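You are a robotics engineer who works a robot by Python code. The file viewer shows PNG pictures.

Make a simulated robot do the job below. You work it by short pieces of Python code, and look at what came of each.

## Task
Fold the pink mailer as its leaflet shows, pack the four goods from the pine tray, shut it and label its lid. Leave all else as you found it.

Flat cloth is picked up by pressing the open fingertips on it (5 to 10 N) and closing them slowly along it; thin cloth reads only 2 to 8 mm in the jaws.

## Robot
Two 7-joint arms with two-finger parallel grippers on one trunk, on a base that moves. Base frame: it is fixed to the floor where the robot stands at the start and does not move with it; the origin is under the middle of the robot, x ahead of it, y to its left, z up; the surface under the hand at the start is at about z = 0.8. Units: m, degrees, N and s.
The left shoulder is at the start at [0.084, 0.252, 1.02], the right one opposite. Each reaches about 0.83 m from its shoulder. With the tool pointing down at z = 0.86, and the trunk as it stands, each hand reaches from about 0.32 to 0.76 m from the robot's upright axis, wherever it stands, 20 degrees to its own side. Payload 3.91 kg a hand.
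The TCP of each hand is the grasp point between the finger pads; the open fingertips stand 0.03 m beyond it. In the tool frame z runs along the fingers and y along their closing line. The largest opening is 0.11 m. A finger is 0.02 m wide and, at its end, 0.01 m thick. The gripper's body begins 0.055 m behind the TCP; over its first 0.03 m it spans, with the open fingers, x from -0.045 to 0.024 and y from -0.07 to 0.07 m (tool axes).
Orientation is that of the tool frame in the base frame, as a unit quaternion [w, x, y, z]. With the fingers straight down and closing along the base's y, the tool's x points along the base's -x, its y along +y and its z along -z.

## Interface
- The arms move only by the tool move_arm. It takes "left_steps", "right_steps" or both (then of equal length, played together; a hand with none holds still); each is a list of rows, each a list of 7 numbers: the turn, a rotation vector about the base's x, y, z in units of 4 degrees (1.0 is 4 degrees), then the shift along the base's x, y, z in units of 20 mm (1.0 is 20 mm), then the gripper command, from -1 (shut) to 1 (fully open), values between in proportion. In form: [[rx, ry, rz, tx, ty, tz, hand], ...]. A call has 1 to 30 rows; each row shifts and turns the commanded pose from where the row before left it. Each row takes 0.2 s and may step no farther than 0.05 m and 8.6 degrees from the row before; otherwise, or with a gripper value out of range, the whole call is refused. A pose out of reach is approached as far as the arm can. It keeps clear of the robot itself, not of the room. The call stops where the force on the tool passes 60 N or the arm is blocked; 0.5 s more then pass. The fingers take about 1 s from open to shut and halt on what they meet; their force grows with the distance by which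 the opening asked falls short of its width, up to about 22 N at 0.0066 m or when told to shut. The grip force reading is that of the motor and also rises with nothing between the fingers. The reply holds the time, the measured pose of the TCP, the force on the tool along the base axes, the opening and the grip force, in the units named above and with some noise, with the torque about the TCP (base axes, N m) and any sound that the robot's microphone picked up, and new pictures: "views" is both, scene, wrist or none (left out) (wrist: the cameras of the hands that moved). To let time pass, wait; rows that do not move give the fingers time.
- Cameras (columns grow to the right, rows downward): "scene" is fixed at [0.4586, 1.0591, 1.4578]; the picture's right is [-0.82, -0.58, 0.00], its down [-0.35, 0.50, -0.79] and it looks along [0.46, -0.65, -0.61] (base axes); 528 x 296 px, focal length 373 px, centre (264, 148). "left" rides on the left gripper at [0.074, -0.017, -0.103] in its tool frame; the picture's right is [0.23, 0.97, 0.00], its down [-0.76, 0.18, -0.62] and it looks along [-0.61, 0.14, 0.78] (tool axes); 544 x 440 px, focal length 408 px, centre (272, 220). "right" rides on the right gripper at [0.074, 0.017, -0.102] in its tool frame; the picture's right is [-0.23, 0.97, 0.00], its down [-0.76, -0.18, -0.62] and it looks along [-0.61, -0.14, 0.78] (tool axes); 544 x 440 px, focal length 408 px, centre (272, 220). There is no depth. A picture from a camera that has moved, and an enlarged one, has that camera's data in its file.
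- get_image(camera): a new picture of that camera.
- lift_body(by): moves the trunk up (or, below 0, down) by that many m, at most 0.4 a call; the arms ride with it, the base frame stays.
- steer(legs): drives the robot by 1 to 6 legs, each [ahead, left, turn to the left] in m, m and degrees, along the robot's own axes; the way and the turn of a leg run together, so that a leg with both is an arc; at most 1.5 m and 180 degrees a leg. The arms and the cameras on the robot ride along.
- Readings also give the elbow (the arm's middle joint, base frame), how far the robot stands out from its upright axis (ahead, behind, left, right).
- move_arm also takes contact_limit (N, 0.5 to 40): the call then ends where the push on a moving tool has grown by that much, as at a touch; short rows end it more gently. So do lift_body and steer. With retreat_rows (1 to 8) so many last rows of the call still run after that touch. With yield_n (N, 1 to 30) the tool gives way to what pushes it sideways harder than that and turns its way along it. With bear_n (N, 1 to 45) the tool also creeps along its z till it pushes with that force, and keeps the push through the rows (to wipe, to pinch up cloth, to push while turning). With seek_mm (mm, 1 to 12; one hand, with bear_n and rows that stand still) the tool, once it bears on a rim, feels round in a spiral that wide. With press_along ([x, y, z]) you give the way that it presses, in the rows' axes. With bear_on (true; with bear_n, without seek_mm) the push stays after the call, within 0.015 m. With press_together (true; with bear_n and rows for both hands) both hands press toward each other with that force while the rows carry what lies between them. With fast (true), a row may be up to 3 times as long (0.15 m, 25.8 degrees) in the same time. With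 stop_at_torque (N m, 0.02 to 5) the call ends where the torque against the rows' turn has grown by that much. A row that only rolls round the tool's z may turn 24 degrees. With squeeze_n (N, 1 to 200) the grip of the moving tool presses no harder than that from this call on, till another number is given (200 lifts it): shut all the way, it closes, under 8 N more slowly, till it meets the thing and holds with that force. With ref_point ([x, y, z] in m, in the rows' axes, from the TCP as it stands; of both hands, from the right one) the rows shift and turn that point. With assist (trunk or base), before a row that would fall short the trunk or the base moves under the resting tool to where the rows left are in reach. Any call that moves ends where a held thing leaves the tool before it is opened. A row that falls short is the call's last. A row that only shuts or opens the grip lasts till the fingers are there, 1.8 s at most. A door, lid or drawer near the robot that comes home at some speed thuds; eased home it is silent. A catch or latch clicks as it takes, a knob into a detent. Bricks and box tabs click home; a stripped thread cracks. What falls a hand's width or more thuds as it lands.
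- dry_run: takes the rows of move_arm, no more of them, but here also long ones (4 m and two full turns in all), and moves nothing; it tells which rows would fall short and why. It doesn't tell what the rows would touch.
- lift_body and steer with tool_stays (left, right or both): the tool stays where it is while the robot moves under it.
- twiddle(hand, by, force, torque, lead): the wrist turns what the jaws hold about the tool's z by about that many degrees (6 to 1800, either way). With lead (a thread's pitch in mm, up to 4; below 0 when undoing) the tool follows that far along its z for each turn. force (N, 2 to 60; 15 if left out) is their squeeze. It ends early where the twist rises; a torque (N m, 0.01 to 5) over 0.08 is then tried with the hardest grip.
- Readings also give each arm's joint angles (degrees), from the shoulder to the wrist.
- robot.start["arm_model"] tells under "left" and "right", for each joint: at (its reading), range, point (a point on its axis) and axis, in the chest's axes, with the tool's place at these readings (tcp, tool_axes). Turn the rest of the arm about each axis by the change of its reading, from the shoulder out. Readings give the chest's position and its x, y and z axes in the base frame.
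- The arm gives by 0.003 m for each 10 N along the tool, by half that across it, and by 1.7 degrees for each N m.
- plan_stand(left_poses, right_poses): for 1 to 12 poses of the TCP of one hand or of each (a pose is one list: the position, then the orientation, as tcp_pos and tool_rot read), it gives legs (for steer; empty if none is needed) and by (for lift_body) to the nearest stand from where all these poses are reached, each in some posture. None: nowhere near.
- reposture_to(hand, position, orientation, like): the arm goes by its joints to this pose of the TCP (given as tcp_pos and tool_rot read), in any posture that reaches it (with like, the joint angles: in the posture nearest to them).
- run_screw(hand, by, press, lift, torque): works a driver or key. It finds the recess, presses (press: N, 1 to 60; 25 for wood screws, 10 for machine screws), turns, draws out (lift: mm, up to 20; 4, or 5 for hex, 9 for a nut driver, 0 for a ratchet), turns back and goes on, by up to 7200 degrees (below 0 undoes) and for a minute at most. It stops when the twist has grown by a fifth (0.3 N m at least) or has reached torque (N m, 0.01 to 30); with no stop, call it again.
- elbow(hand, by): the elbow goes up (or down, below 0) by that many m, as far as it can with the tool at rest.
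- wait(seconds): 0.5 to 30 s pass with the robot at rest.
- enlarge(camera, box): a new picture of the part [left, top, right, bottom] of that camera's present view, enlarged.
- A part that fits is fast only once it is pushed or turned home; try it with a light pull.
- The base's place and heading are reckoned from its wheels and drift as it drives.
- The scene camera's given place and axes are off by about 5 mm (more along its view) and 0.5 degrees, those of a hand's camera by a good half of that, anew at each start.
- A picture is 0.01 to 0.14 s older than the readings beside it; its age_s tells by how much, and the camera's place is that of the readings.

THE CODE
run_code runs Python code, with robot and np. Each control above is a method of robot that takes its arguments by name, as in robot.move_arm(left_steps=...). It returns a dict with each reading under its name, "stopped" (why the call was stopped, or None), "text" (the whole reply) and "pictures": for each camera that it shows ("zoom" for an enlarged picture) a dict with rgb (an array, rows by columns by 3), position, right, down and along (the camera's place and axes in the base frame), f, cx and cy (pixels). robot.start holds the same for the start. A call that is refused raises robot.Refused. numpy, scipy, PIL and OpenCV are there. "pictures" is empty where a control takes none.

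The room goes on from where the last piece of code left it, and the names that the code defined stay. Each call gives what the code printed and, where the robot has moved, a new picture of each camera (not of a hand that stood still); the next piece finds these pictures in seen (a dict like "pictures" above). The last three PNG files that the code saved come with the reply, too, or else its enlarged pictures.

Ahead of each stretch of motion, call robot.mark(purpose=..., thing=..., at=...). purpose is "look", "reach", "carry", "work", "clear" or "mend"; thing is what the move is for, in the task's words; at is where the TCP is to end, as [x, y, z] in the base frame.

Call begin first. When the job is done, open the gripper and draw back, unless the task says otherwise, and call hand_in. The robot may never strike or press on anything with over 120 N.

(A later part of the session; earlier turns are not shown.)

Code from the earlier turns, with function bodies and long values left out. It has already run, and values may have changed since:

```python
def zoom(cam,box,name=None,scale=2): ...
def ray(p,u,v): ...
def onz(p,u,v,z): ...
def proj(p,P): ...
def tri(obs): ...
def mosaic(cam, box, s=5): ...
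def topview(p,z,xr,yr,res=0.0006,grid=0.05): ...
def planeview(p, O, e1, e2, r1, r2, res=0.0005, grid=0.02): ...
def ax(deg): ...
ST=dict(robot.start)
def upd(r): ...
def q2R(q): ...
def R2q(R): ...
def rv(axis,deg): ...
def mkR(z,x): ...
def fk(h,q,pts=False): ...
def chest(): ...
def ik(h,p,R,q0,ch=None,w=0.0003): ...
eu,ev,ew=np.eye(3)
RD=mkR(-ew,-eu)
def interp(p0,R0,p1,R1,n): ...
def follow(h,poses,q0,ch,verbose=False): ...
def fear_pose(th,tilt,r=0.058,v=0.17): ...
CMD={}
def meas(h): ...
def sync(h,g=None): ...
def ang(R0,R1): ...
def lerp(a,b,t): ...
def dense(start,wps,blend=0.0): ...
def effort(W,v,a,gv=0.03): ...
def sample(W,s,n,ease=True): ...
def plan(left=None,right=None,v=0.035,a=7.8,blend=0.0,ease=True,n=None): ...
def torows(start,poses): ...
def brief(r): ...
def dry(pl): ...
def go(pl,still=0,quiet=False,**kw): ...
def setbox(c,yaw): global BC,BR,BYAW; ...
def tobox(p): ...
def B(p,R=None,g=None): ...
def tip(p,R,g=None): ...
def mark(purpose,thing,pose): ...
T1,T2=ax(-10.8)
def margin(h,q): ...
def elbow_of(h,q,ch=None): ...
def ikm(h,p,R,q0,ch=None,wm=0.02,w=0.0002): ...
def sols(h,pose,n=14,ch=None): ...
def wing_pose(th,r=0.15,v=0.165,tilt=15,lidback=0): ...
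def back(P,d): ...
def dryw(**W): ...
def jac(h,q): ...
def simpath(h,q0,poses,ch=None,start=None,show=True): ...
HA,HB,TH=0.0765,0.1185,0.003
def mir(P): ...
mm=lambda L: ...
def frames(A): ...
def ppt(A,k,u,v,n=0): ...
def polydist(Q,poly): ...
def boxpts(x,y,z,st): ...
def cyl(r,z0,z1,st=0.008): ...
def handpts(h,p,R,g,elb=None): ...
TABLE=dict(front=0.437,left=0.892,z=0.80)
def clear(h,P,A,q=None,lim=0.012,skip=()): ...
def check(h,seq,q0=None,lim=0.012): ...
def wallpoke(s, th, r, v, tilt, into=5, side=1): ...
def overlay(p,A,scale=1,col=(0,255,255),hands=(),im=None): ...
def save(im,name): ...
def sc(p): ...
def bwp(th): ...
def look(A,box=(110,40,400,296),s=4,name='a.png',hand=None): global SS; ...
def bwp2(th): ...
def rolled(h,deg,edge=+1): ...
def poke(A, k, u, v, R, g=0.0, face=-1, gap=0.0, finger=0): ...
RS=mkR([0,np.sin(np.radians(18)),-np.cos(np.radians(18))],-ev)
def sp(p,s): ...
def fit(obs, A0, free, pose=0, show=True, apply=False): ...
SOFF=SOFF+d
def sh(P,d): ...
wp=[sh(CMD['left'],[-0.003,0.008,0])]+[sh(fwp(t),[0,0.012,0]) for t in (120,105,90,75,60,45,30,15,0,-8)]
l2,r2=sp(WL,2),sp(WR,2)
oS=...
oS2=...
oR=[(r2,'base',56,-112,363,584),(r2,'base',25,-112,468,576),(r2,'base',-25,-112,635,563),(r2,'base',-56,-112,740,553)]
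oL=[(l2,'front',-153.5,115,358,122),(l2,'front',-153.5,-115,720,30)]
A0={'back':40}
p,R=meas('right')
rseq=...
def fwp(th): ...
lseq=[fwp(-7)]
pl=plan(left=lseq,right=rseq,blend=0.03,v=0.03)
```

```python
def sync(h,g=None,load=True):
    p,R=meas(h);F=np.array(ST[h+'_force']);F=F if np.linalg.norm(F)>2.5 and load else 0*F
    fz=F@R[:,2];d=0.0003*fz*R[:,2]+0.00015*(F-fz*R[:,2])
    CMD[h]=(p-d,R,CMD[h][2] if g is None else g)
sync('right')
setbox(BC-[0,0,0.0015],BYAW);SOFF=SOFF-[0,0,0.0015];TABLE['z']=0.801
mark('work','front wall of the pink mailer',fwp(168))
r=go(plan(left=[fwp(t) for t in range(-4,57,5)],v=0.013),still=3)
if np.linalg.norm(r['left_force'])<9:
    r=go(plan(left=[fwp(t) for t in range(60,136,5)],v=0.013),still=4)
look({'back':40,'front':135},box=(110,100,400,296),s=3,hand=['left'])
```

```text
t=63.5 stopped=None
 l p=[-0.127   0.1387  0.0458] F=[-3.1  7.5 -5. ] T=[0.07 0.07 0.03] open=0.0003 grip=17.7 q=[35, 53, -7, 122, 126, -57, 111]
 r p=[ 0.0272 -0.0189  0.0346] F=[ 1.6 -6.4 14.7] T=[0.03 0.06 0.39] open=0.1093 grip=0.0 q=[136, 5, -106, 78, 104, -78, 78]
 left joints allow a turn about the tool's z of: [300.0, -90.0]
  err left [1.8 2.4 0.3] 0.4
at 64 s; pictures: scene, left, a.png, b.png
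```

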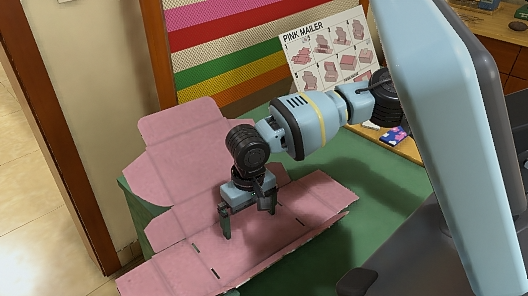

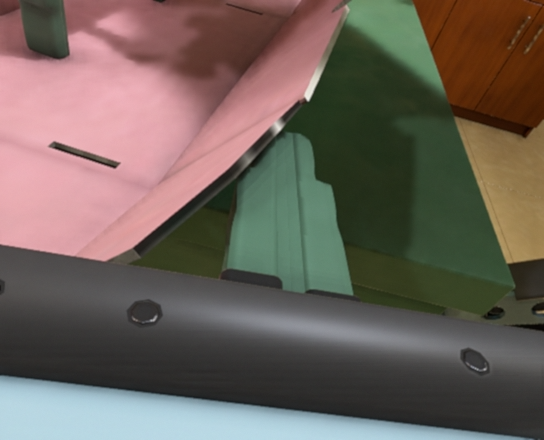

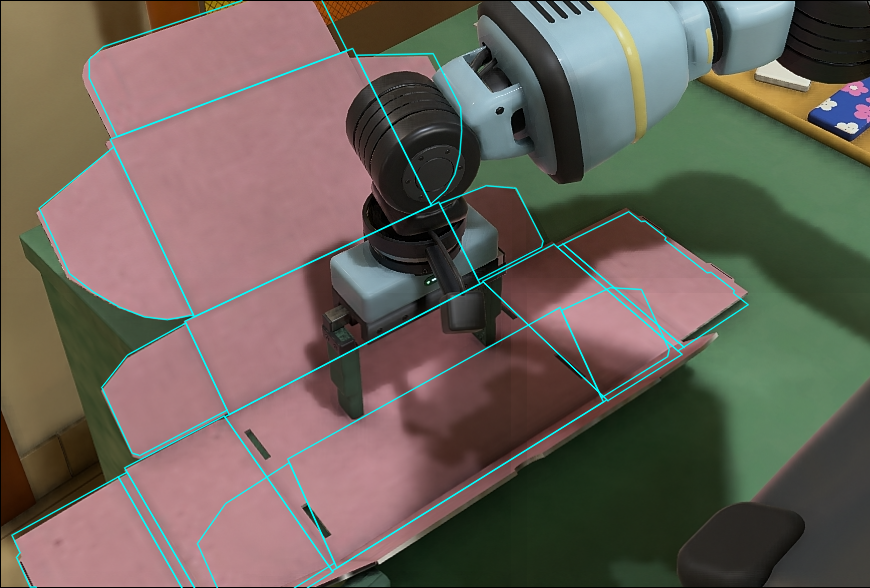

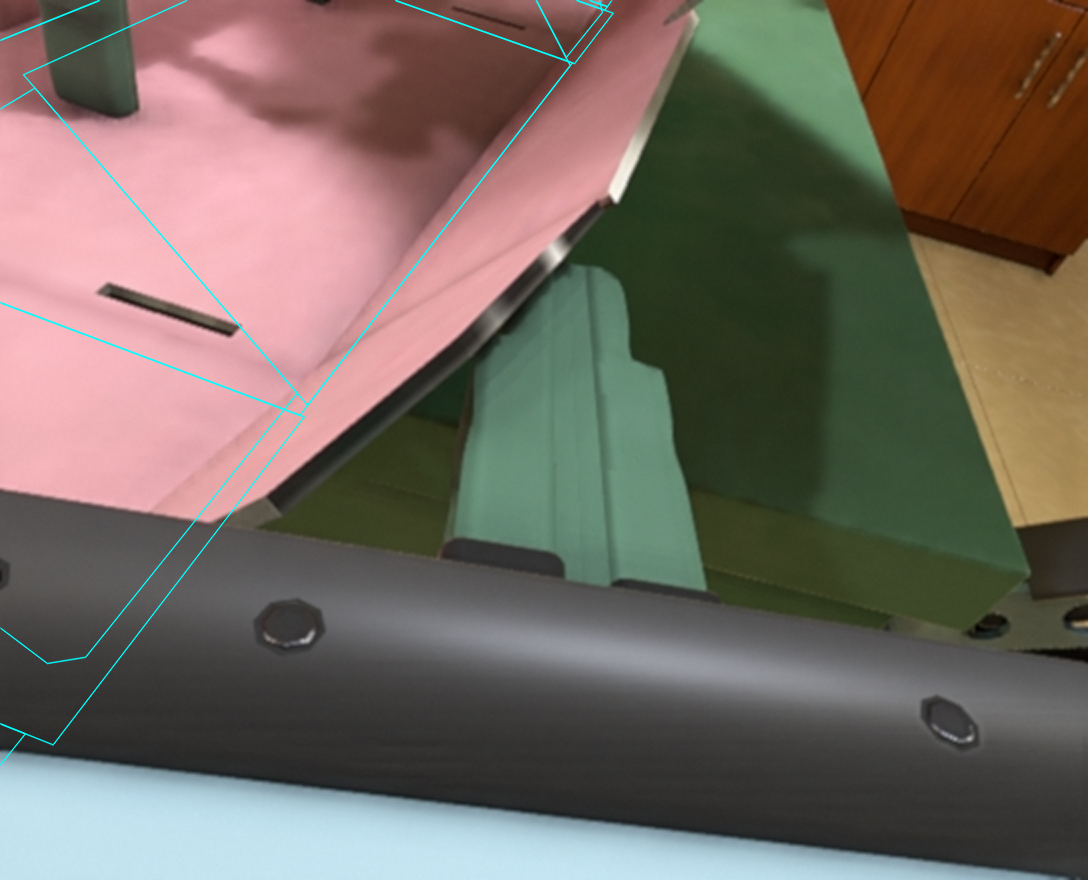

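```python
def fwp(th):
    z=[np.interp(th,[0,60,100],[0.3,0.25,0.1]),-1,np.interp(th,[0,40,90,135,170],[0.06,-0.02,-0.35,-0.7,-0.9])]
    return poke({'front':th},'front',-HA-0.061,0.111,mkR(z,ew))
r=go(plan(left=[fwp(t) for t in range(60,101,5)],v=0.013),still=3)
if np.linalg.norm(r['left_force'])<11:
    r=go(plan(left=[fwp(t) for t in range(105,141,5)],v=0.013),still=4)
look({'back':40,'front':140},box=(110,100,400,296),s=3,hand=['left'])
```

```text
t=65.8 stopped=None
 l p=[-0.079   0.1358  0.0784] F=[-3.9  0.4 -2.2] T=[ 0.05  0.07 -0.1 ] open=0.0003 grip=16.7 q=[65, 53, -23, 113, 118, -72, 125]
 r p=[ 0.0283 -0.0178  0.0318] F=[ 5.3  0.2 14.6] T=[-0.06 -0.02 -0.21] open=0.1100 grip=0.1 q=[136, 5, -106, 78, 104, -78, 79]
 left joints allow a turn about the tool's z of: [300.0, -50.0]
  err left [ 0.8 -0.9  1.3] 0.2
t=67.7 stopped=None
 l p=[-0.0402  0.1303  0.0684] F=[-2.8  0.2  1.5] T=[-0.04  0.04 -0.02] open=0.0003 grip=17.7 q=[78, 48, -33, 107, 107, -79, 131]
 r p=[ 0.0282 -0.0179  0.0318] F=[ 5.1  0.2 14.9] T=[-0.03 -0.06 -0.19] open=0.1100 grip=0.0 q=[136, 5, -106, 78, 104, -78, 79]
 left joints allow a turn about the tool's z of: [300.0, -40.0]
  err left [ 0.8 -0.1  1.9] 0.6
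at 68 s; pictures: scene, left, a.png, b.png
```

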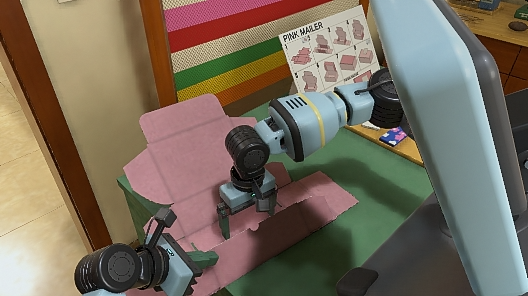

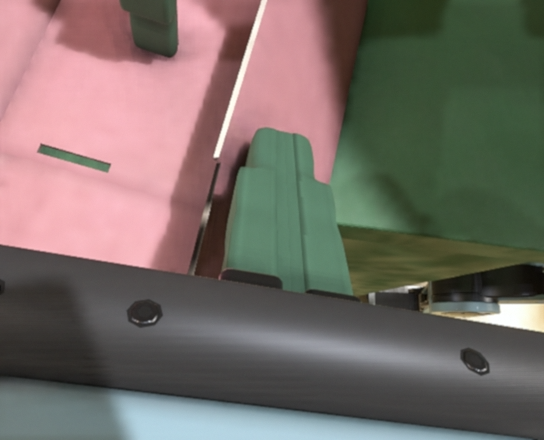

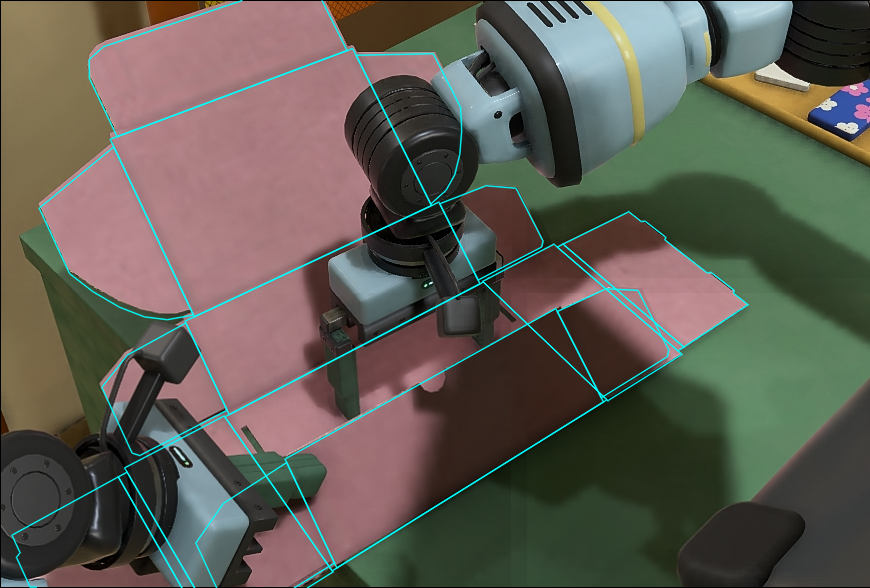

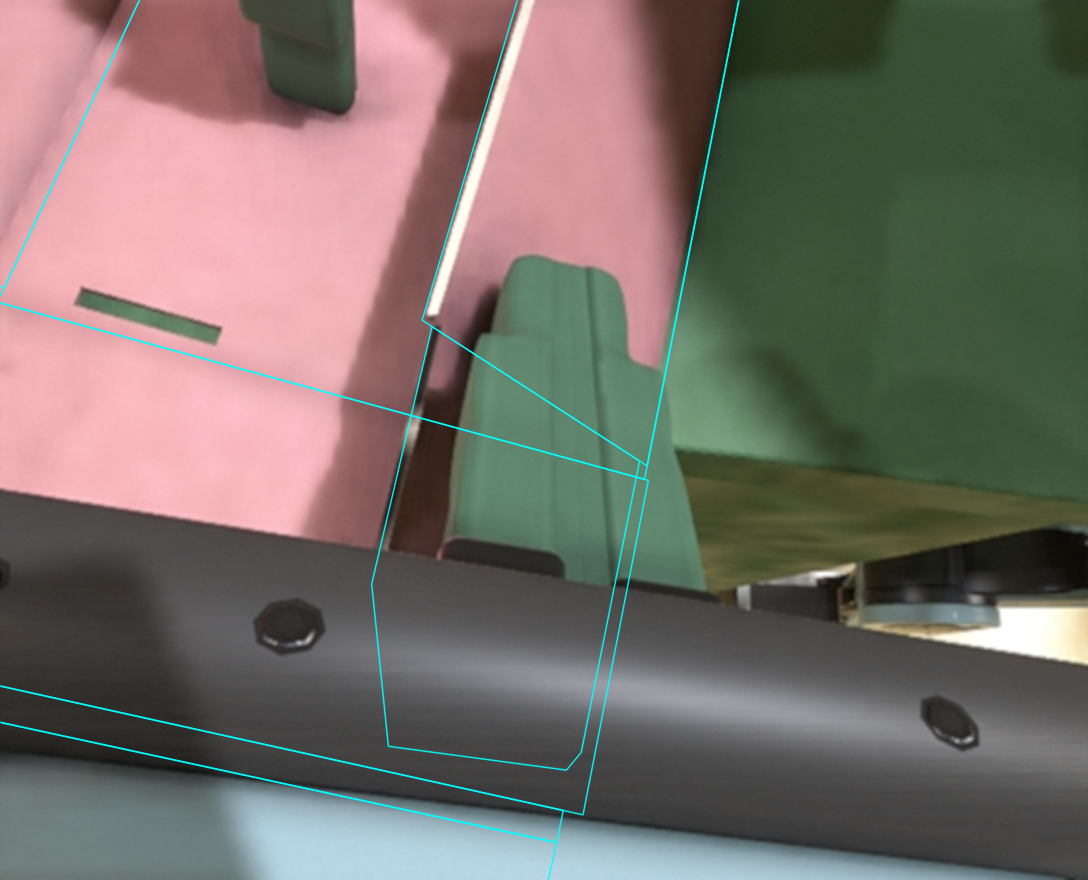

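```python
r=go(plan(left=[fwp(t) for t in range(145,173,5)]+[fwp(172)],v=0.010),still=4)
for i in range(3):
    r=upd(robot.wait(seconds=1));print(np.round(BR.T@np.array(r['left_force']),2))
r=go(plan(left=[fwp(t) for t in range(165,109,-5)],v=0.015),still=5)
look({'back':40,'front':110},box=(110,100,400,296),s=3,hand=['left'])
r=go(plan(left=[fwp(t) for t in range(105,74,-5)],v=0.015),still=5)
look({'back':40,'front':80},box=(110,100,400,296),s=3,name='c.png')
```

```text
t=69.6 stopped=None
 l p=[-0.0279  0.1266  0.0552] F=[-19.2   0.8  29.9] T=[ 0.07  0.18 -0.31] open=0.0003 grip=16.9 q=[82, 46, -37, 104, 103, -82, 131]
 r p=[ 0.0278 -0.0179  0.0318] F=[ 8.5  1.6 15.2] T=[-0.08 -0.13 -0.1 ] open=0.1100 grip=0.0 q=[136, 4, -106, 78, 104, -78, 79]
 left joints allow a turn about the tool's z of: [300.0, -40.0]
  err left [-6.   0.6 16.8] 1.5
[-19.87   0.94  28.8 ]
[-19.04   0.06  29.3 ]
[-18.88  -0.41  28.8 ]
t=74.9 stopped=None
 l p=[-0.0669  0.136   0.0814] F=[-0.7 -1.4  3.9] T=[ 0.   -0.03 -0.04] open=0.0003 grip=17.6 q=[69, 52, -26, 112, 115, -74, 128]
 r p=[ 0.0281 -0.0179  0.0318] F=[ 3.6 -2.4 16.9] T=[-0.05 -0.05 -0.16] open=0.1100 grip=0.1 q=[136, 4, -106, 78, 104, -78, 79]
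 left joints allow a turn about the tool's z of: [300.0, -50.0]
  err left [2.6 0.9 2.5] 0.6
t=77.4 stopped=None
 l p=[-0.1087  0.1407  0.0615] F=[-0.2 -0.3 -0.4] T=[ 0.03 -0.01  0.01] open=0.0003 grip=17.3 q=[47, 56, -14, 119, 124, -61, 118]
 r p=[ 0.0273 -0.0189  0.0319] F=[ 2.8 -1.6 15.3] T=[-0.03 -0.   -0.19] open=0.1100 grip=0.1 q=[136, 5, -106, 78, 104, -78, 79]
 left joints allow a turn about the tool's z of: [300.0, -70.0]
  err left [1.1 0.8 1. ] 0.3
at 77 s; pictures: scene, left, a.png, b.png, c.png
```

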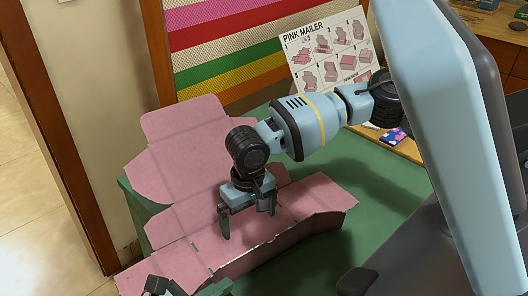

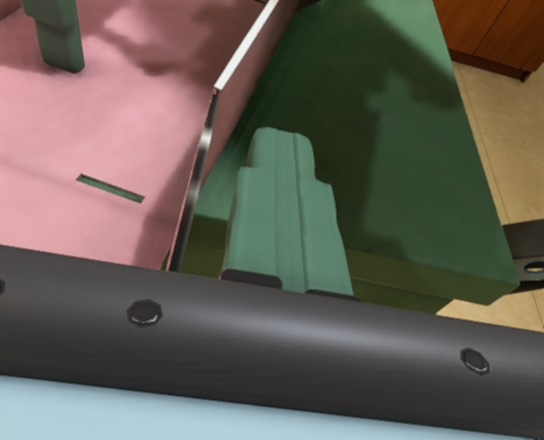

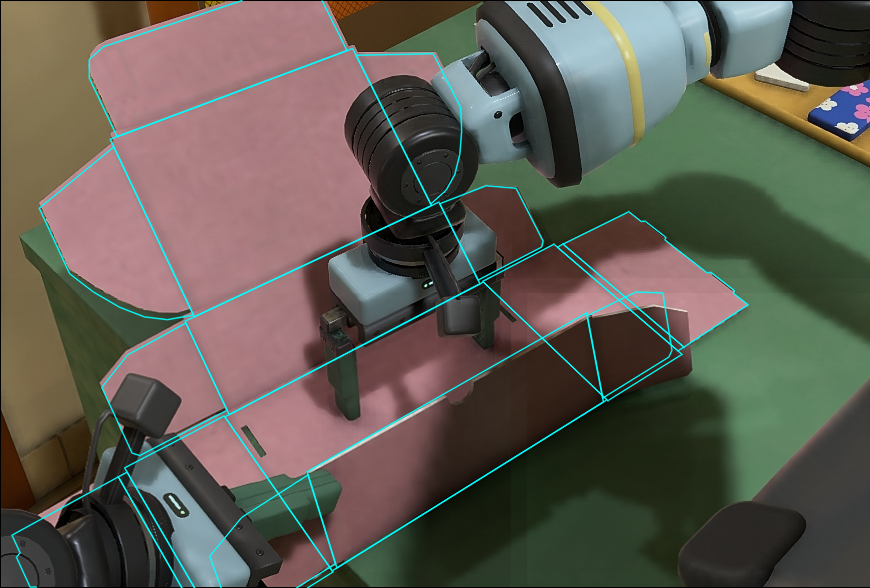

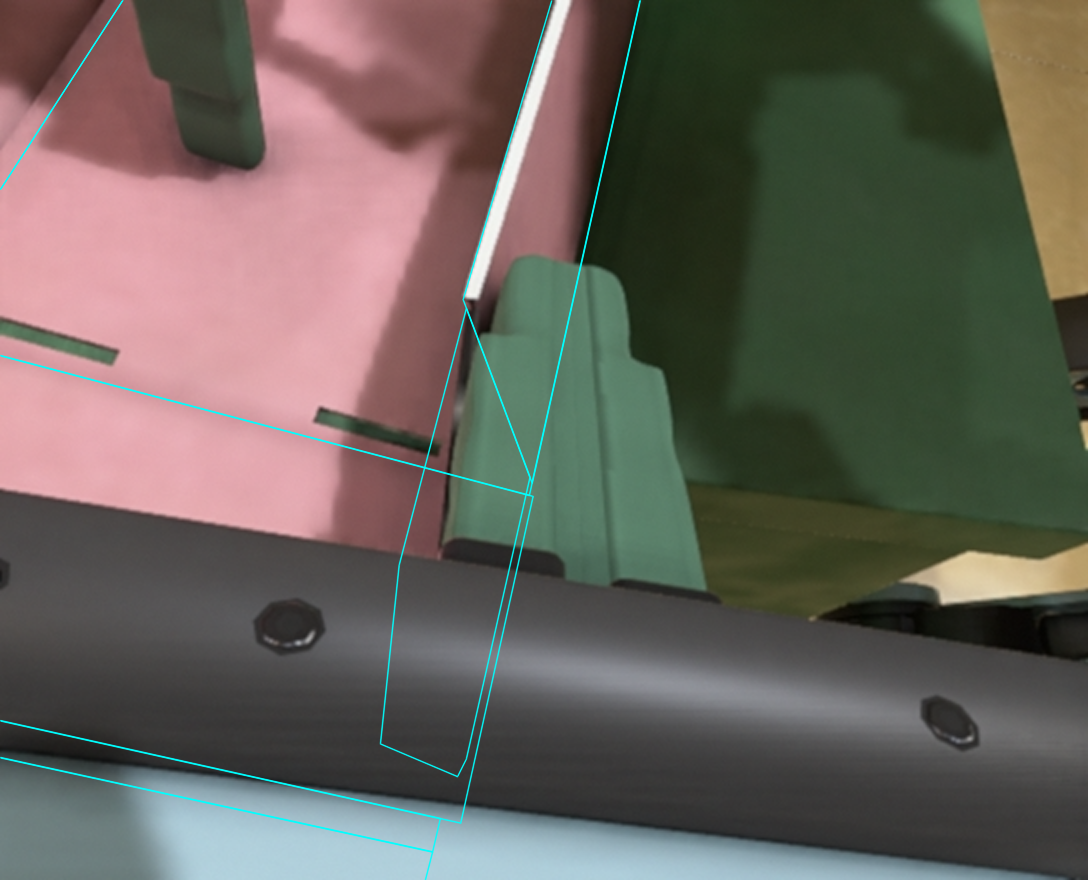

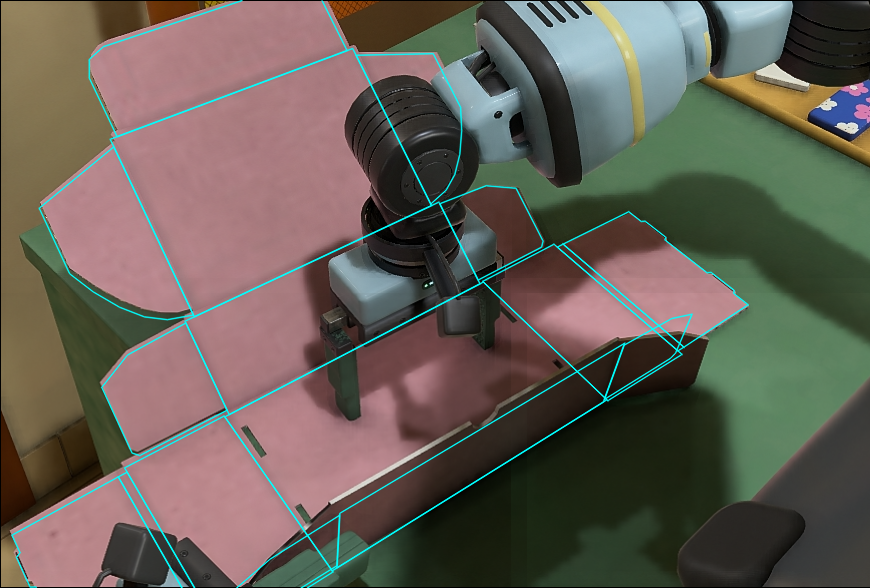

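```python
z=sc(zoom('scene',[295,195,365,245],'a.png',2));z2=sp(z,2)
look(None,box=(110,100,400,296),s=4,name='b.png')
```

```text
at 77 s; pictures: a.png, b.png
```

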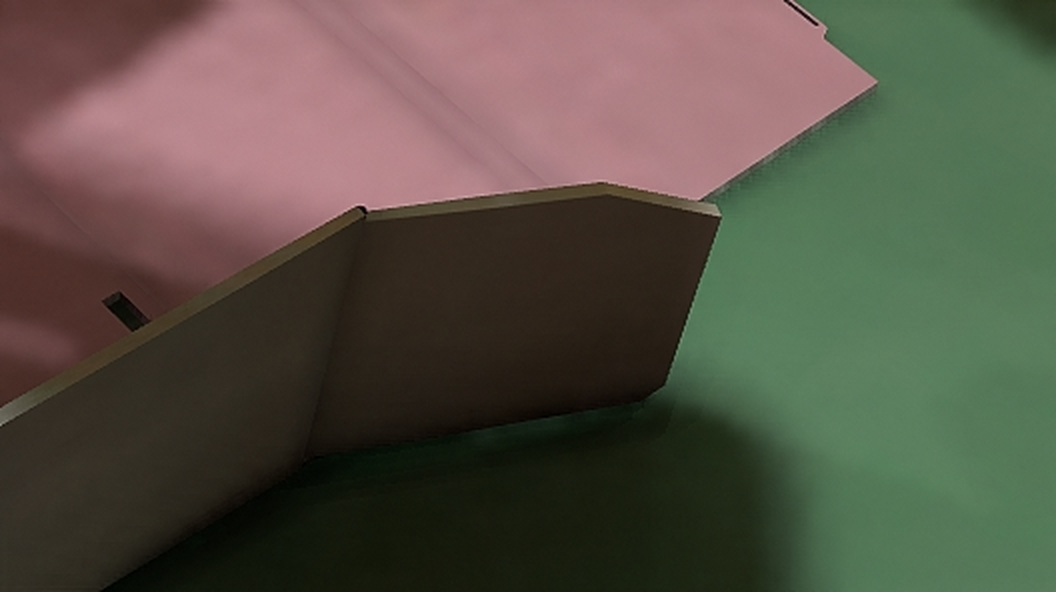

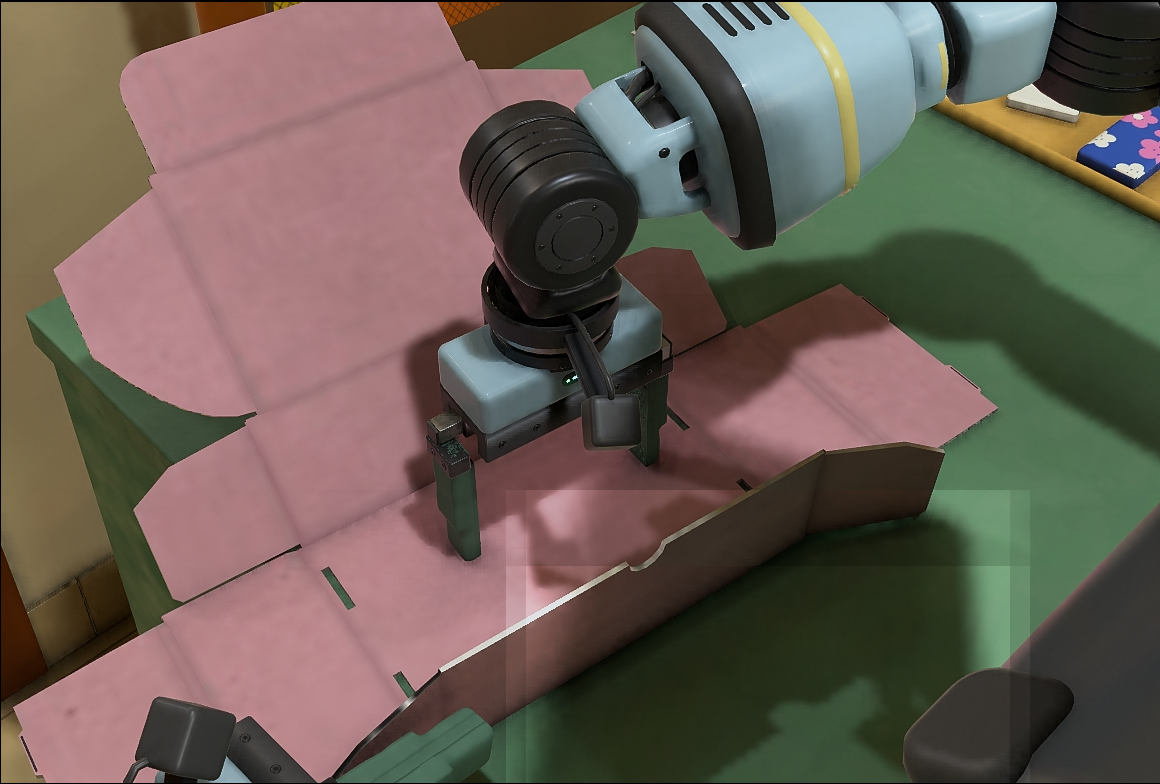

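```python
o=[(SS,'front',-153.5,115,440,671,0),(SS,'front',-153.5,-115,823,452,0),(SS,'fearR',-135,-187,944,451,0),(SS,'fearR',-148,-162,905,444,0),(SS,'fearL',-148,162,358,748,0),
(SS,'base',56,112,326,569),(SS,'base',25,112,351,607),(SS,'base',-25,112,398,673),(SS,'base',25,-112,686,428),(SS,'base',-25,-112,741,480),(SS,'innerR',-71,-277,997,409),(SS,'innerR',71,-277,841,285),(SS,'innerL',71,277,13,707),
(SS,'lid',301.5,107.5,149,178),(SS,'lid',301.5,-107.5,473,60),(SS,'wingL',272,174.5,54,269),(SS,'back',152.5,115,246,419),(SS,'bearL',135,187,134,510)]
A=fit(o,{'back':40,'front':88},['back','front','fearR','fearL','sideL'],3)
```

```text
{'back': 40.5, 'front': 83.7, 'fearR': -21.0, 'fearL': -11.5, 'sideL': -1.3} pose(u,v,yaw,w) [ 2.2  0.6 -0.8] res [-1.  1.  0. -0. -1.  1. -0.  0.  0. -0. -1. -1. -0. -0. -2.  1.  1. -0. -2. -0.  1. -2. -0. -3.  1. -0.  1.  1.  2.  1.  0.  1.  1.  4.  1. -1.]
at 77 s; pictures: none, as the robot has not moved
```

```python
A=fit(o,{'back':40,'front':88},['back','front','fearR','fearL','sideL'],3,apply=True,show=False)
def bwp(th):
    z=[np.interp(th,[40,90,150],[0.04,-0.08,-0.05]),-1,np.interp(th,[40,100,125,150],[0.08,-0.05,-0.35,-0.65])]
    return poke({'back':th},'back',HA+0.062,np.interp(th,[40,150],[0.112,0.112]),mkR(z,ew))
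lseq=[tip([-0.115,0.215,0.06],mkR([0.2,-1,-0.15],ew),0),tip([0.0,0.235,0.075],mkR([0.15,-1,-0.1],ew),0),tip([0.13,0.215,0.04],mkR([0.12,-1,0.0],ew),0),tip([0.15,0.19,0.018],mkR([0.08,-1,0.06],ew),0),bwp(32)]
check('left',[(P,A) for P in lseq]+[(bwp(t),dict(A,back=t)) for t in(41,60,80,100,120,135,150)])
p,R=meas('right')
rseq=[(p+[0,0,0.02],R,0.11),tip([0.012,-0.16,0.035],lerp((p,BR.T@R,0),(p,RS,0),0.6)[1]),tip([0,-0.235,0.03],RS),tip([0,-0.235,0.008],RS)]
check('right',[(P,A) for P in rseq]+[(rseq[-1],dict(A,back=t)) for t in (100,130,150)])
pl=plan(left=lseq,right=rseq,blend=0.03,v=0.03);dry(pl)
dryw(left=lseq+[bwp(t) for t in(41,60,80,100,120,135,150)])
```

```text
[-0.121  0.244  0.064] [39, 59, -1, 104, 139, -76, 103]  
[-0.004  0.265  0.078] [72, 46, -19, 74, 133, -90, 103]  
[0.126 0.245 0.04 ] [100, 26, -43, 24, 137, -93, 82] ERR 0.041 
[0.148 0.22  0.016] [101, 26, -65, 24, 160, -93, 77] ERR 0.055 body/innerL 2
[0.137 0.142 0.021] [100, 19, -60, 24, 155, -93, 77] ERR 0.023 f+/back 8, f+/bearL 3, f+/TABLE 9, f-/TABLE 9, body/bearL 5, body/sideL -0, body/spineL -0, body/innerL 0, arm/innerL -1
[0.132 0.142 0.029] [100, 14, -43, 15, 138, -100, 79] ERR 0.025 f+/back -1, f+/lid 9, f+/bearL -1, f+/wingL 10, f-/back 5, f-/lid 9, f-/bearL 5, f-/wingL 10, body/bearL 5, body/sideL -0, body/spineL -0, body/innerL -1, arm/innerL -1
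[0.119 0.142 0.045] [102, 16, -44, 19, 137, -102, 81]  f+/back -1, f+/lid 11, f+/bearL -1, f+/wingL 12, f-/back 8, f-/lid 11, f-/bearL 7, body/bearL 8, arm/innerL -1
[0.101 0.142 0.057] [97, 22, -44, 36, 137, -98, 88]  f+/back -1, f+/lid 9, f+/bearL -1, f+/wingL 10, f-/back 9, f-/bearL 9, body/bearL 9
[0.08  0.141 0.069] [94, 28, -44, 50, 137, -93, 93]  f+/back -1, f+/lid 4, f+/bearL -1, f+/wingL 3, f-/back 9, f-/bearL 9, body/bearL 9
[0.058 0.138 0.072] [94, 35, -47, 65, 130, -87, 101]  f+/back -1, f+/lid 6, f+/bearL -1, f+/wingL 6, f-/back 7, f-/bearL 8
[0.044 0.136 0.067] [95, 39, -50, 73, 125, -84, 106]  f+/back -1, f+/lid 8, f+/bearL -1, f+/wingL 9, f-/back 5, f-/bearL 6, body/wingL 6
[0.033 0.133 0.058] [97, 41, -53, 79, 120, -82, 110]  f+/back -1, f+/lid 9, f+/bearL -0, f+/wingL 11, f-/back 3, f-/bearL 4
[ 0.025 -0.019  0.052] [138, 5, -104, 78, 105, -80, 78]  
[ 0.01  -0.166  0.064] [139, 38, -102, 109, 98, -72, 25]  
[-0.    -0.244  0.059] [135, 54, -99, 115, 102, -70, -23]  
[-0.    -0.244  0.037] [133, 54, -100, 115, 100, -68, -23]  f+/innerR 2, f+/TABLE 5, f-/innerR 2, f-/TABLE 5
[-0.    -0.244  0.037] [133, 54, -100, 115, 100, -68, -23]  f+/innerR 2, f+/TABLE 5, f-/innerR 2, f-/TABLE 5
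[-0.    -0.244  0.037] [133, 54, -100, 115, 100, -68, -23]  f+/innerR 2, f+/TABLE 5, f-/innerR 2, f-/TABLE 5
[-0.    -0.244  0.037] [133, 54, -100, 115, 100, -68, -23]  f+/innerR 2, f+/TABLE 5, f-/innerR 2, f-/TABLE 5
dry 17 rows (every 1): left hand would fall short: row 12, 13, 14 (row 12: the arm is stretched; short by 0.008 m and 0.0 degrees; the last pose is in reach with the trunk moved by -0.15 m; with assist the robot looks for a place from which the rows are in reach)
left hand would fall short: row 3, 4, 5, 6 (row 3: the arm is stretched; short by 0.026 m and 1.0 degrees; another posture of the arm reaches the last pose; with assist the robot looks for a place from which the rows are in reach)
at 77 s; pictures: scene
```

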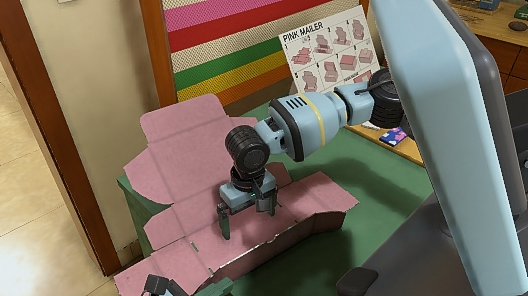

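```python
def hold(h,n): return [CMD[h]]*n
l1=plan(left=[tip([-0.118,0.215,0.062],mkR([0.2,-1,-0.15],ew),0),tip([-0.06,0.25,0.085],mkR([0.2,-1,-0.1],ew),0),tip([0.03,0.25,0.085],mkR([0.2,-1,-0.1],ew),0)],blend=0.03,v=0.022)['left']
p,R,g=CMD['right']
r1=plan(right=[(p-T1*0.036,rv(ew,14)@R,g)],v=0.006,a=2)['right']
r1=hold('right',6)+r1
n=max(len(l1),len(r1));l1=l1+[l1[-1]]*(n-len(l1));r1=r1+[r1[-1]]*(n-len(r1))
pl={'left':l1,'right':r1};dry(pl)
mark('work','pink mailer',r1[-1])
r=go(pl,still=2)
look(None,box=(110,40,400,296),s=4,hand=['left','right'])
```

```text
dry 15 rows (every 1): every row is in reach
t=81.0 stopped=None
 l p=[0.0272 0.2772 0.0871] F=[-0.4  0.1 -0.3] T=[ 0.01  0.   -0.02] open=0.0003 grip=17.5 q=[78, 43, -20, 67, 130, -91, 104]
 r p=[-0.0095 -0.025   0.0318] F=[ 6.7  0.7 16.2] T=[ 0.06 -0.07 -0.18] open=0.1099 grip=0.0 q=[137, 7, -104, 87, 102, -78, 72]
 left joints allow a turn about the tool's z of: [280.0, -80.0] | right joints allow a turn about the tool's z of: [100.0, -240.0]
  err left [ 2.2 -3.  -0.8] 0.2
  err right [ 0.2 -1.8  4.9] 0.6
at 81 s; pictures: scene, right, left, a.png, b.png, c.png
```

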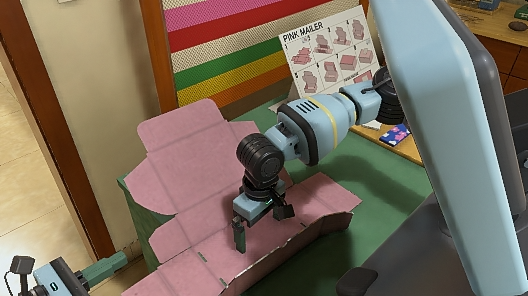

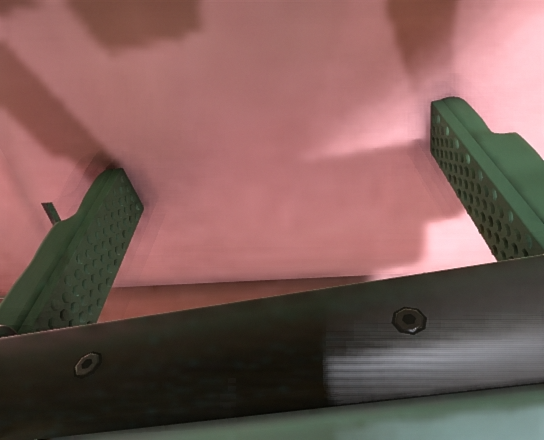

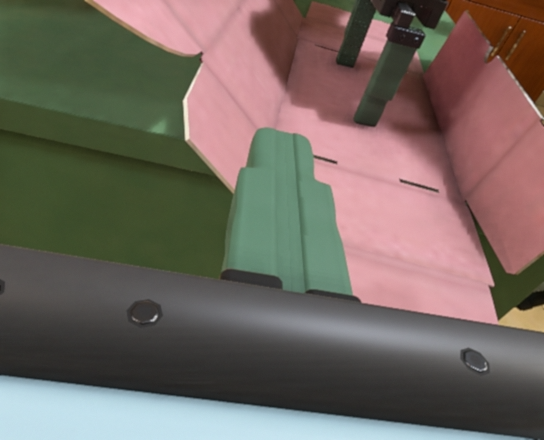

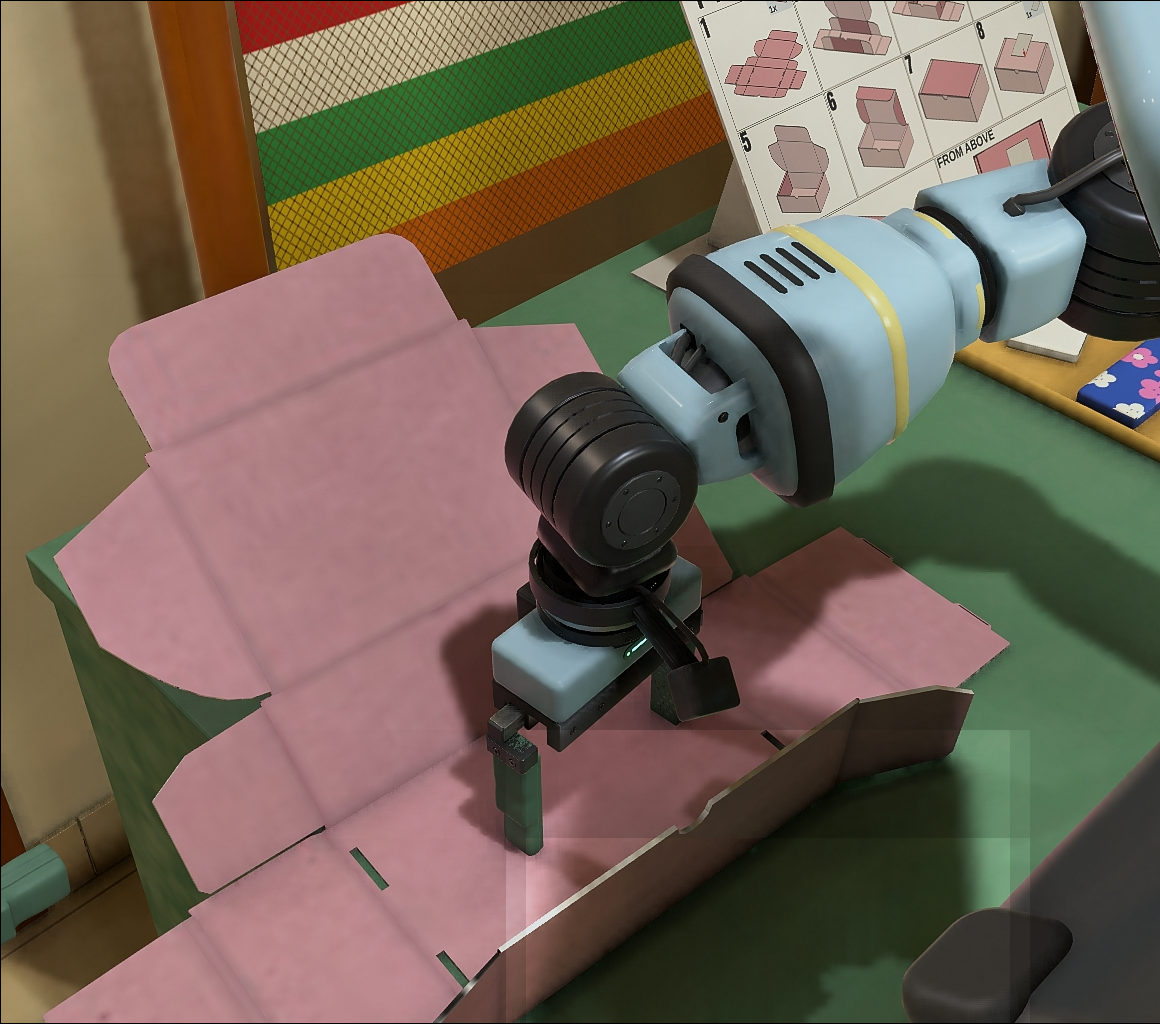

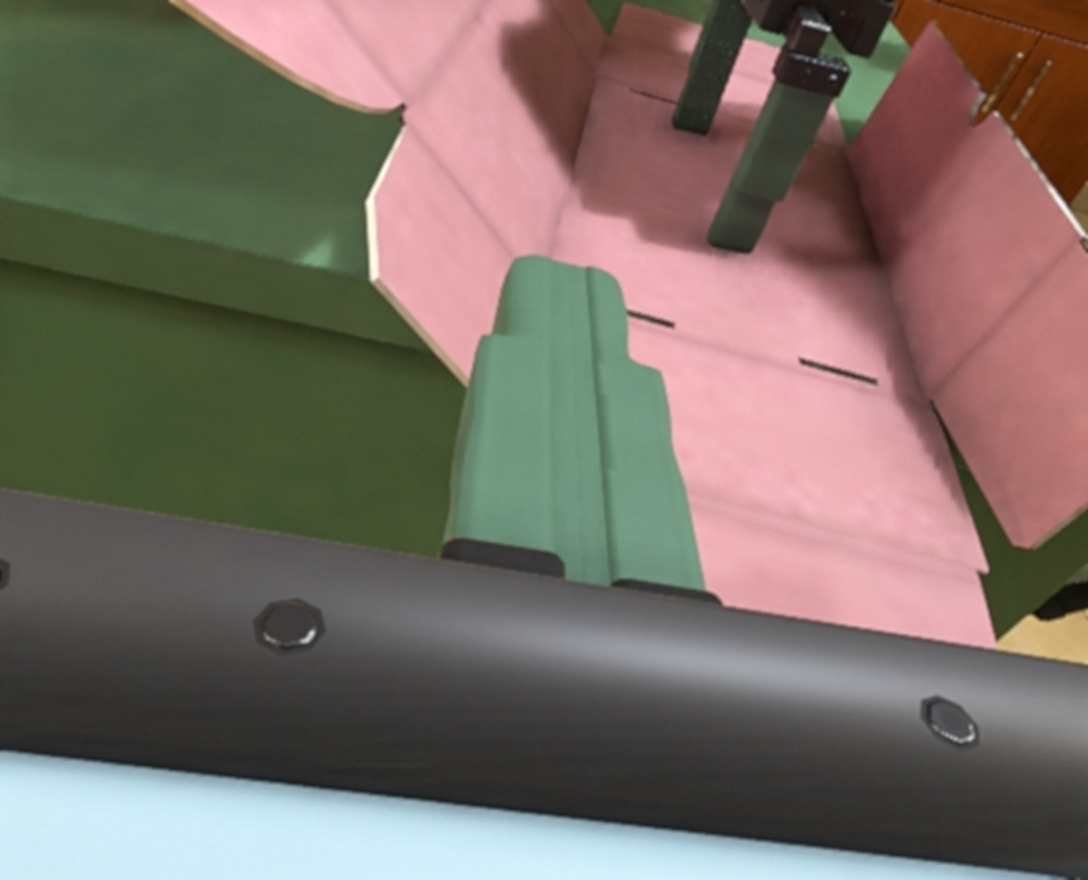

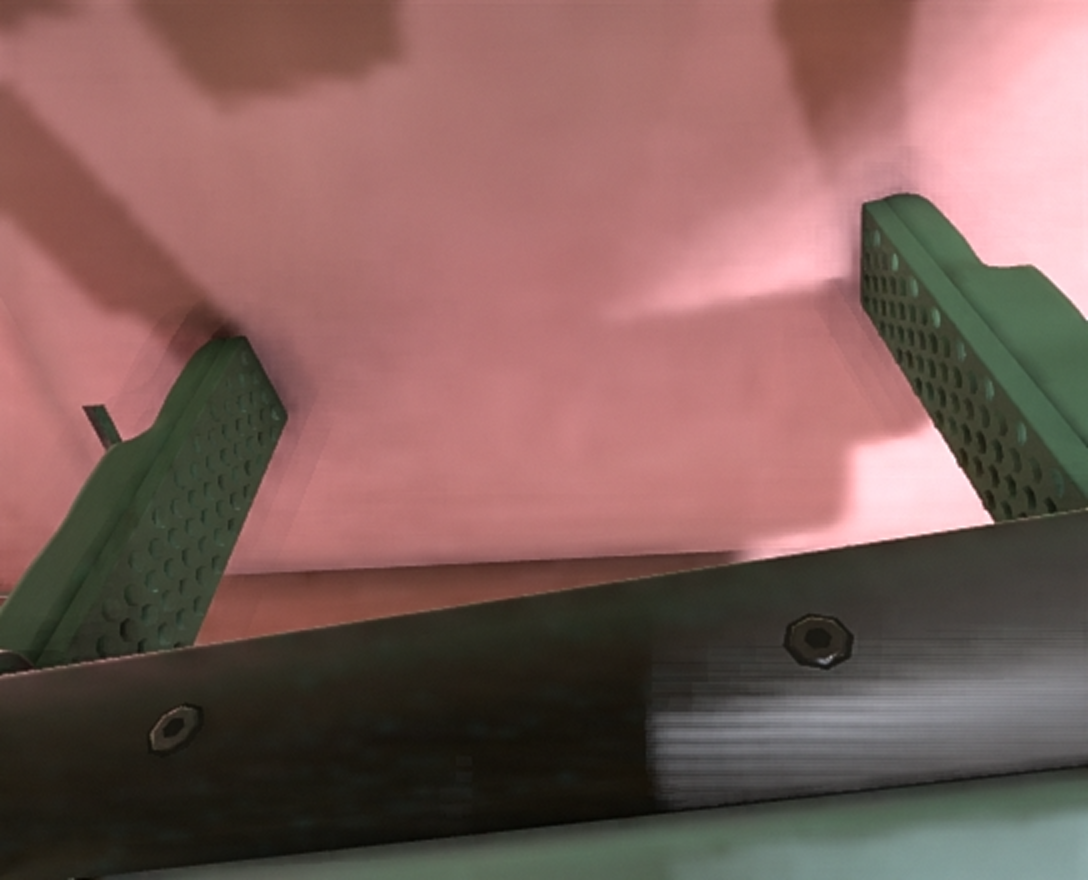

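```python
l2=sp(WL,2)
o=[(SS,'front',-153.5,115,499,951,0),(SS,'front',-153.5,-115,858,700,0),(SS,'fearR',-135,-187,972,692,0),
(SS,'base',56,112,354,849),(SS,'base',25,112,385,888),(SS,'base',-25,112,441,953),(SS,'base',-25,-112,765,732),(SS,'innerR',-71,-277,1009,644),(SS,'innerR',71,-277,840,528),(SS,'innerL',71,277,46,1016),
(SS,'lid',301.5,107.5,145,455),(SS,'lid',301.5,-107.5,466,319),(SS,'wingL',272,174.5,55,561),(SS,'back',152.5,115,262,703),(SS,'bearL',135,187,154,803),
(l2,'base',-25,112,800,361),(l2,'base',-56,112,877,382),(l2,'base',25,112,674,325),(l2,'sideL',-77.5,195.5,988,572),(l2,'bearL',135,187,378,277),(l2,'fearL',-84,187,1033,546),(l2,'front',-153.5,-115,933,22)]
A=fit(o,A,['back','front','fearR','fearL','sideL'],3,apply=True);print(BYAW,BC@T1,BC@T2)
def bwp(th):
    z=[np.interp(th,[40,90,150],[0.3,-0.05,-0.05]),-1,np.interp(th,[40,100,125,150],[0.10,-0.08,-0.35,-0.65])]
    return poke({'back':th},'lid',HA+0.094,0.110,mkR(z,ew))
lseq=[tip([0.125,0.215,0.06],mkR([0.3,-1,0.0],ew),0),tip([0.165,0.18,0.038],mkR([0.3,-1,0.08],ew),0),bwp(33)]
check('left',[(P,A) for P in lseq]+[(bwp(t),dict(A,back=t)) for t in(41,60,80,100,120,135,150)])
p,R=meas('right')
rseq=[(p+[0,0,0.02],R,0.11),tip([0.012,-0.16,0.035],lerp((p,BR.T@R,0),(p,RS,0),0.6)[1]),tip([0,-0.235,0.03],RS),tip([0,-0.235,0.008],RS)]
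pl=plan(left=lseq,right=rseq,blend=0.03,v=0.03);dry(pl)
dryw(left=lseq+[bwp(t) for t in(41,60,80,100,120,135,150)])
```

```text
{'back': 40.2, 'front': 83.3, 'fearR': -20.4, 'fearL': -14.2, 'sideL': -1.2} pose(u,v,yaw,w) [-24.   -4.2   4.5] res [ 0.  2.  0.  1. -1.  0. -1.  0. -0. -1. -2.  0. -1. -0.  2. -1.  1. -3. -3. -1.  2.  3.  1.  2. -0. -3.  0.  1. -0. -1.  1. -1.  0. -0.  1.  0. -4.
 -2.  3.  3. -0.  0. -3. -1.]
-15.17969360151857 0.6365250959588002 0.774561179131064
[0.116 0.244 0.06 ] [75, 37, -19, 65, 128, -78, 100]  
[0.156 0.209 0.036] [81, 27, -21, 51, 127, -80, 92]  body/innerL 5
[0.156 0.14  0.039] [77, 24, -22, 61, 126, -71, 95]  f+/lid 11, f+/bearL 0, f+/wingL 3, body/bearL -1, body/sideL 6, body/spineL 5, body/innerL 4, wrist/innerL 5, arm/innerL -1
[0.149 0.14  0.05 ] [77, 25, -22, 64, 126, -70, 98]  f+/back 10, f+/lid 1, f+/bearL -1, f+/wingL -1, f-/lid 7, f-/bearL 10, f-/wingL 1, body/bearL -1, wrist/innerL 7, arm/innerL -1
[0.13  0.141 0.072] [80, 27, -24, 66, 126, -76, 102]  f+/back 8, f+/lid 1, f+/bearL -1, f+/wingL -1, f-/lid 9, f-/wingL 3, body/bearL 3, arm/innerL 3
[0.104 0.14  0.089] [82, 29, -26, 68, 127, -83, 105]  f+/back 4, f+/lid 1, f+/bearL 2, f+/wingL -1, f-/lid 10, f-/wingL 8, body/bearL 10
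[0.073 0.139 0.102] [81, 33, -27, 76, 127, -84, 109]  f+/back 11, f+/lid 2, f+/wingL -1, f-/lid 10, f-/wingL 9
[0.042 0.136 0.1  ] [81, 39, -30, 88, 121, -82, 117]  f+/lid 2, f+/wingL -1, f-/lid 8, f-/wingL 7, body/wingL 9
[0.021 0.134 0.09 ] [81, 43, -32, 95, 117, -82, 121]  f+/back 12, f+/lid 1, f+/wingL -1, f-/back 11, f-/lid 6, f-/wingL 5, body/wingL 4
[0.005 0.131 0.074] [82, 45, -35, 100, 111, -82, 125]  f+/back 10, f+/lid 2, f+/wingL -1, f-/back 8, f-/lid 4, f-/bearL 10, f-/wingL 3
dry 13 rows (every 1): every row is in reach
every row is in reach
at 81 s; pictures: scene
```

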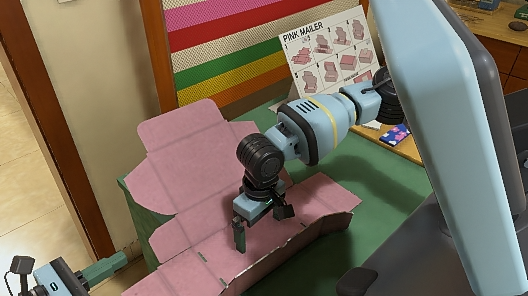

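```python
def bwp(th):
    z=[np.interp(th,[40,90,150],[0.12,-0.08,-0.05]),-1,np.interp(th,[40,100,125,150],[-0.02,-0.08,-0.3,-0.55])]
    return poke({'back':th},'lid',HA+np.interp(th,[40,100],[0.102,0.096]),0.112,mkR(z,ew))
lseq=[tip([0.12,0.22,0.07],mkR([0.25,-1,-0.05],ew),0),tip([0.172,0.185,0.048],mkR([0.2,-1,-0.02],ew),0),bwp(34)]
check('left',[(P,A) for P in lseq]+[(bwp(t),dict(A,back=t)) for t in(41,60,80,100,120,135,150)])
pl=plan(left=lseq,right=rseq,blend=0.03,v=0.03);dry(pl)
dryw(left=lseq+[bwp(t) for t in(41,60,80,100,120,135,150)])
print(tobox(ST['left_elbow']))
```

```text
[0.113 0.249 0.071] [78, 38, -20, 65, 127, -82, 102]  
[0.166 0.214 0.049] [90, 26, -25, 40, 124, -88, 92]  
[0.167 0.143 0.048] [90, 21, -27, 44, 123, -85, 94]  f+/lid 11, f+/wingL 2, f-/wingL 11, body/bearL 3, arm/innerL 3
[0.16  0.143 0.058] [88, 23, -27, 49, 123, -84, 96]  f+/lid 3, f+/bearL 10, f+/wingL -1, f-/lid 7, f-/wingL 0, body/bearL 5, arm/innerL 8
[0.136 0.143 0.08 ] [87, 25, -27, 57, 124, -86, 101]  f+/back 12, f+/lid 3, f+/bearL 7, f+/wingL -1, f-/lid 9, f-/wingL 5, body/bearL 10
[0.107 0.142 0.094] [86, 28, -27, 64, 126, -88, 105]  f+/back 7, f+/lid 3, f+/bearL 7, f+/wingL -1, f-/lid 10, f-/wingL 9
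[0.074 0.141 0.104] [82, 32, -26, 74, 127, -87, 109]  f+/lid 4, f+/wingL -1, f-/lid 10, f-/wingL 9
[0.041 0.139 0.101] [80, 38, -28, 87, 123, -84, 116]  f+/lid 3, f+/wingL -1, f-/lid 9, f-/wingL 7
[0.02  0.137 0.09 ] [79, 42, -30, 94, 118, -82, 120]  f+/lid 3, f+/wingL -1, f-/lid 7, f-/wingL 5, body/wingL 8
[0.003 0.134 0.073] [78, 45, -32, 100, 114, -81, 123]  f+/back 12, f+/lid 3, f+/wingL -1, f-/back 9, f-/lid 6, f-/bearL 10, f-/wingL 3
dry 13 rows (every 1): every row is in reach
every row is in reach
[-0.2468  0.4083  0.056 ]
at 81 s; pictures: scene
```

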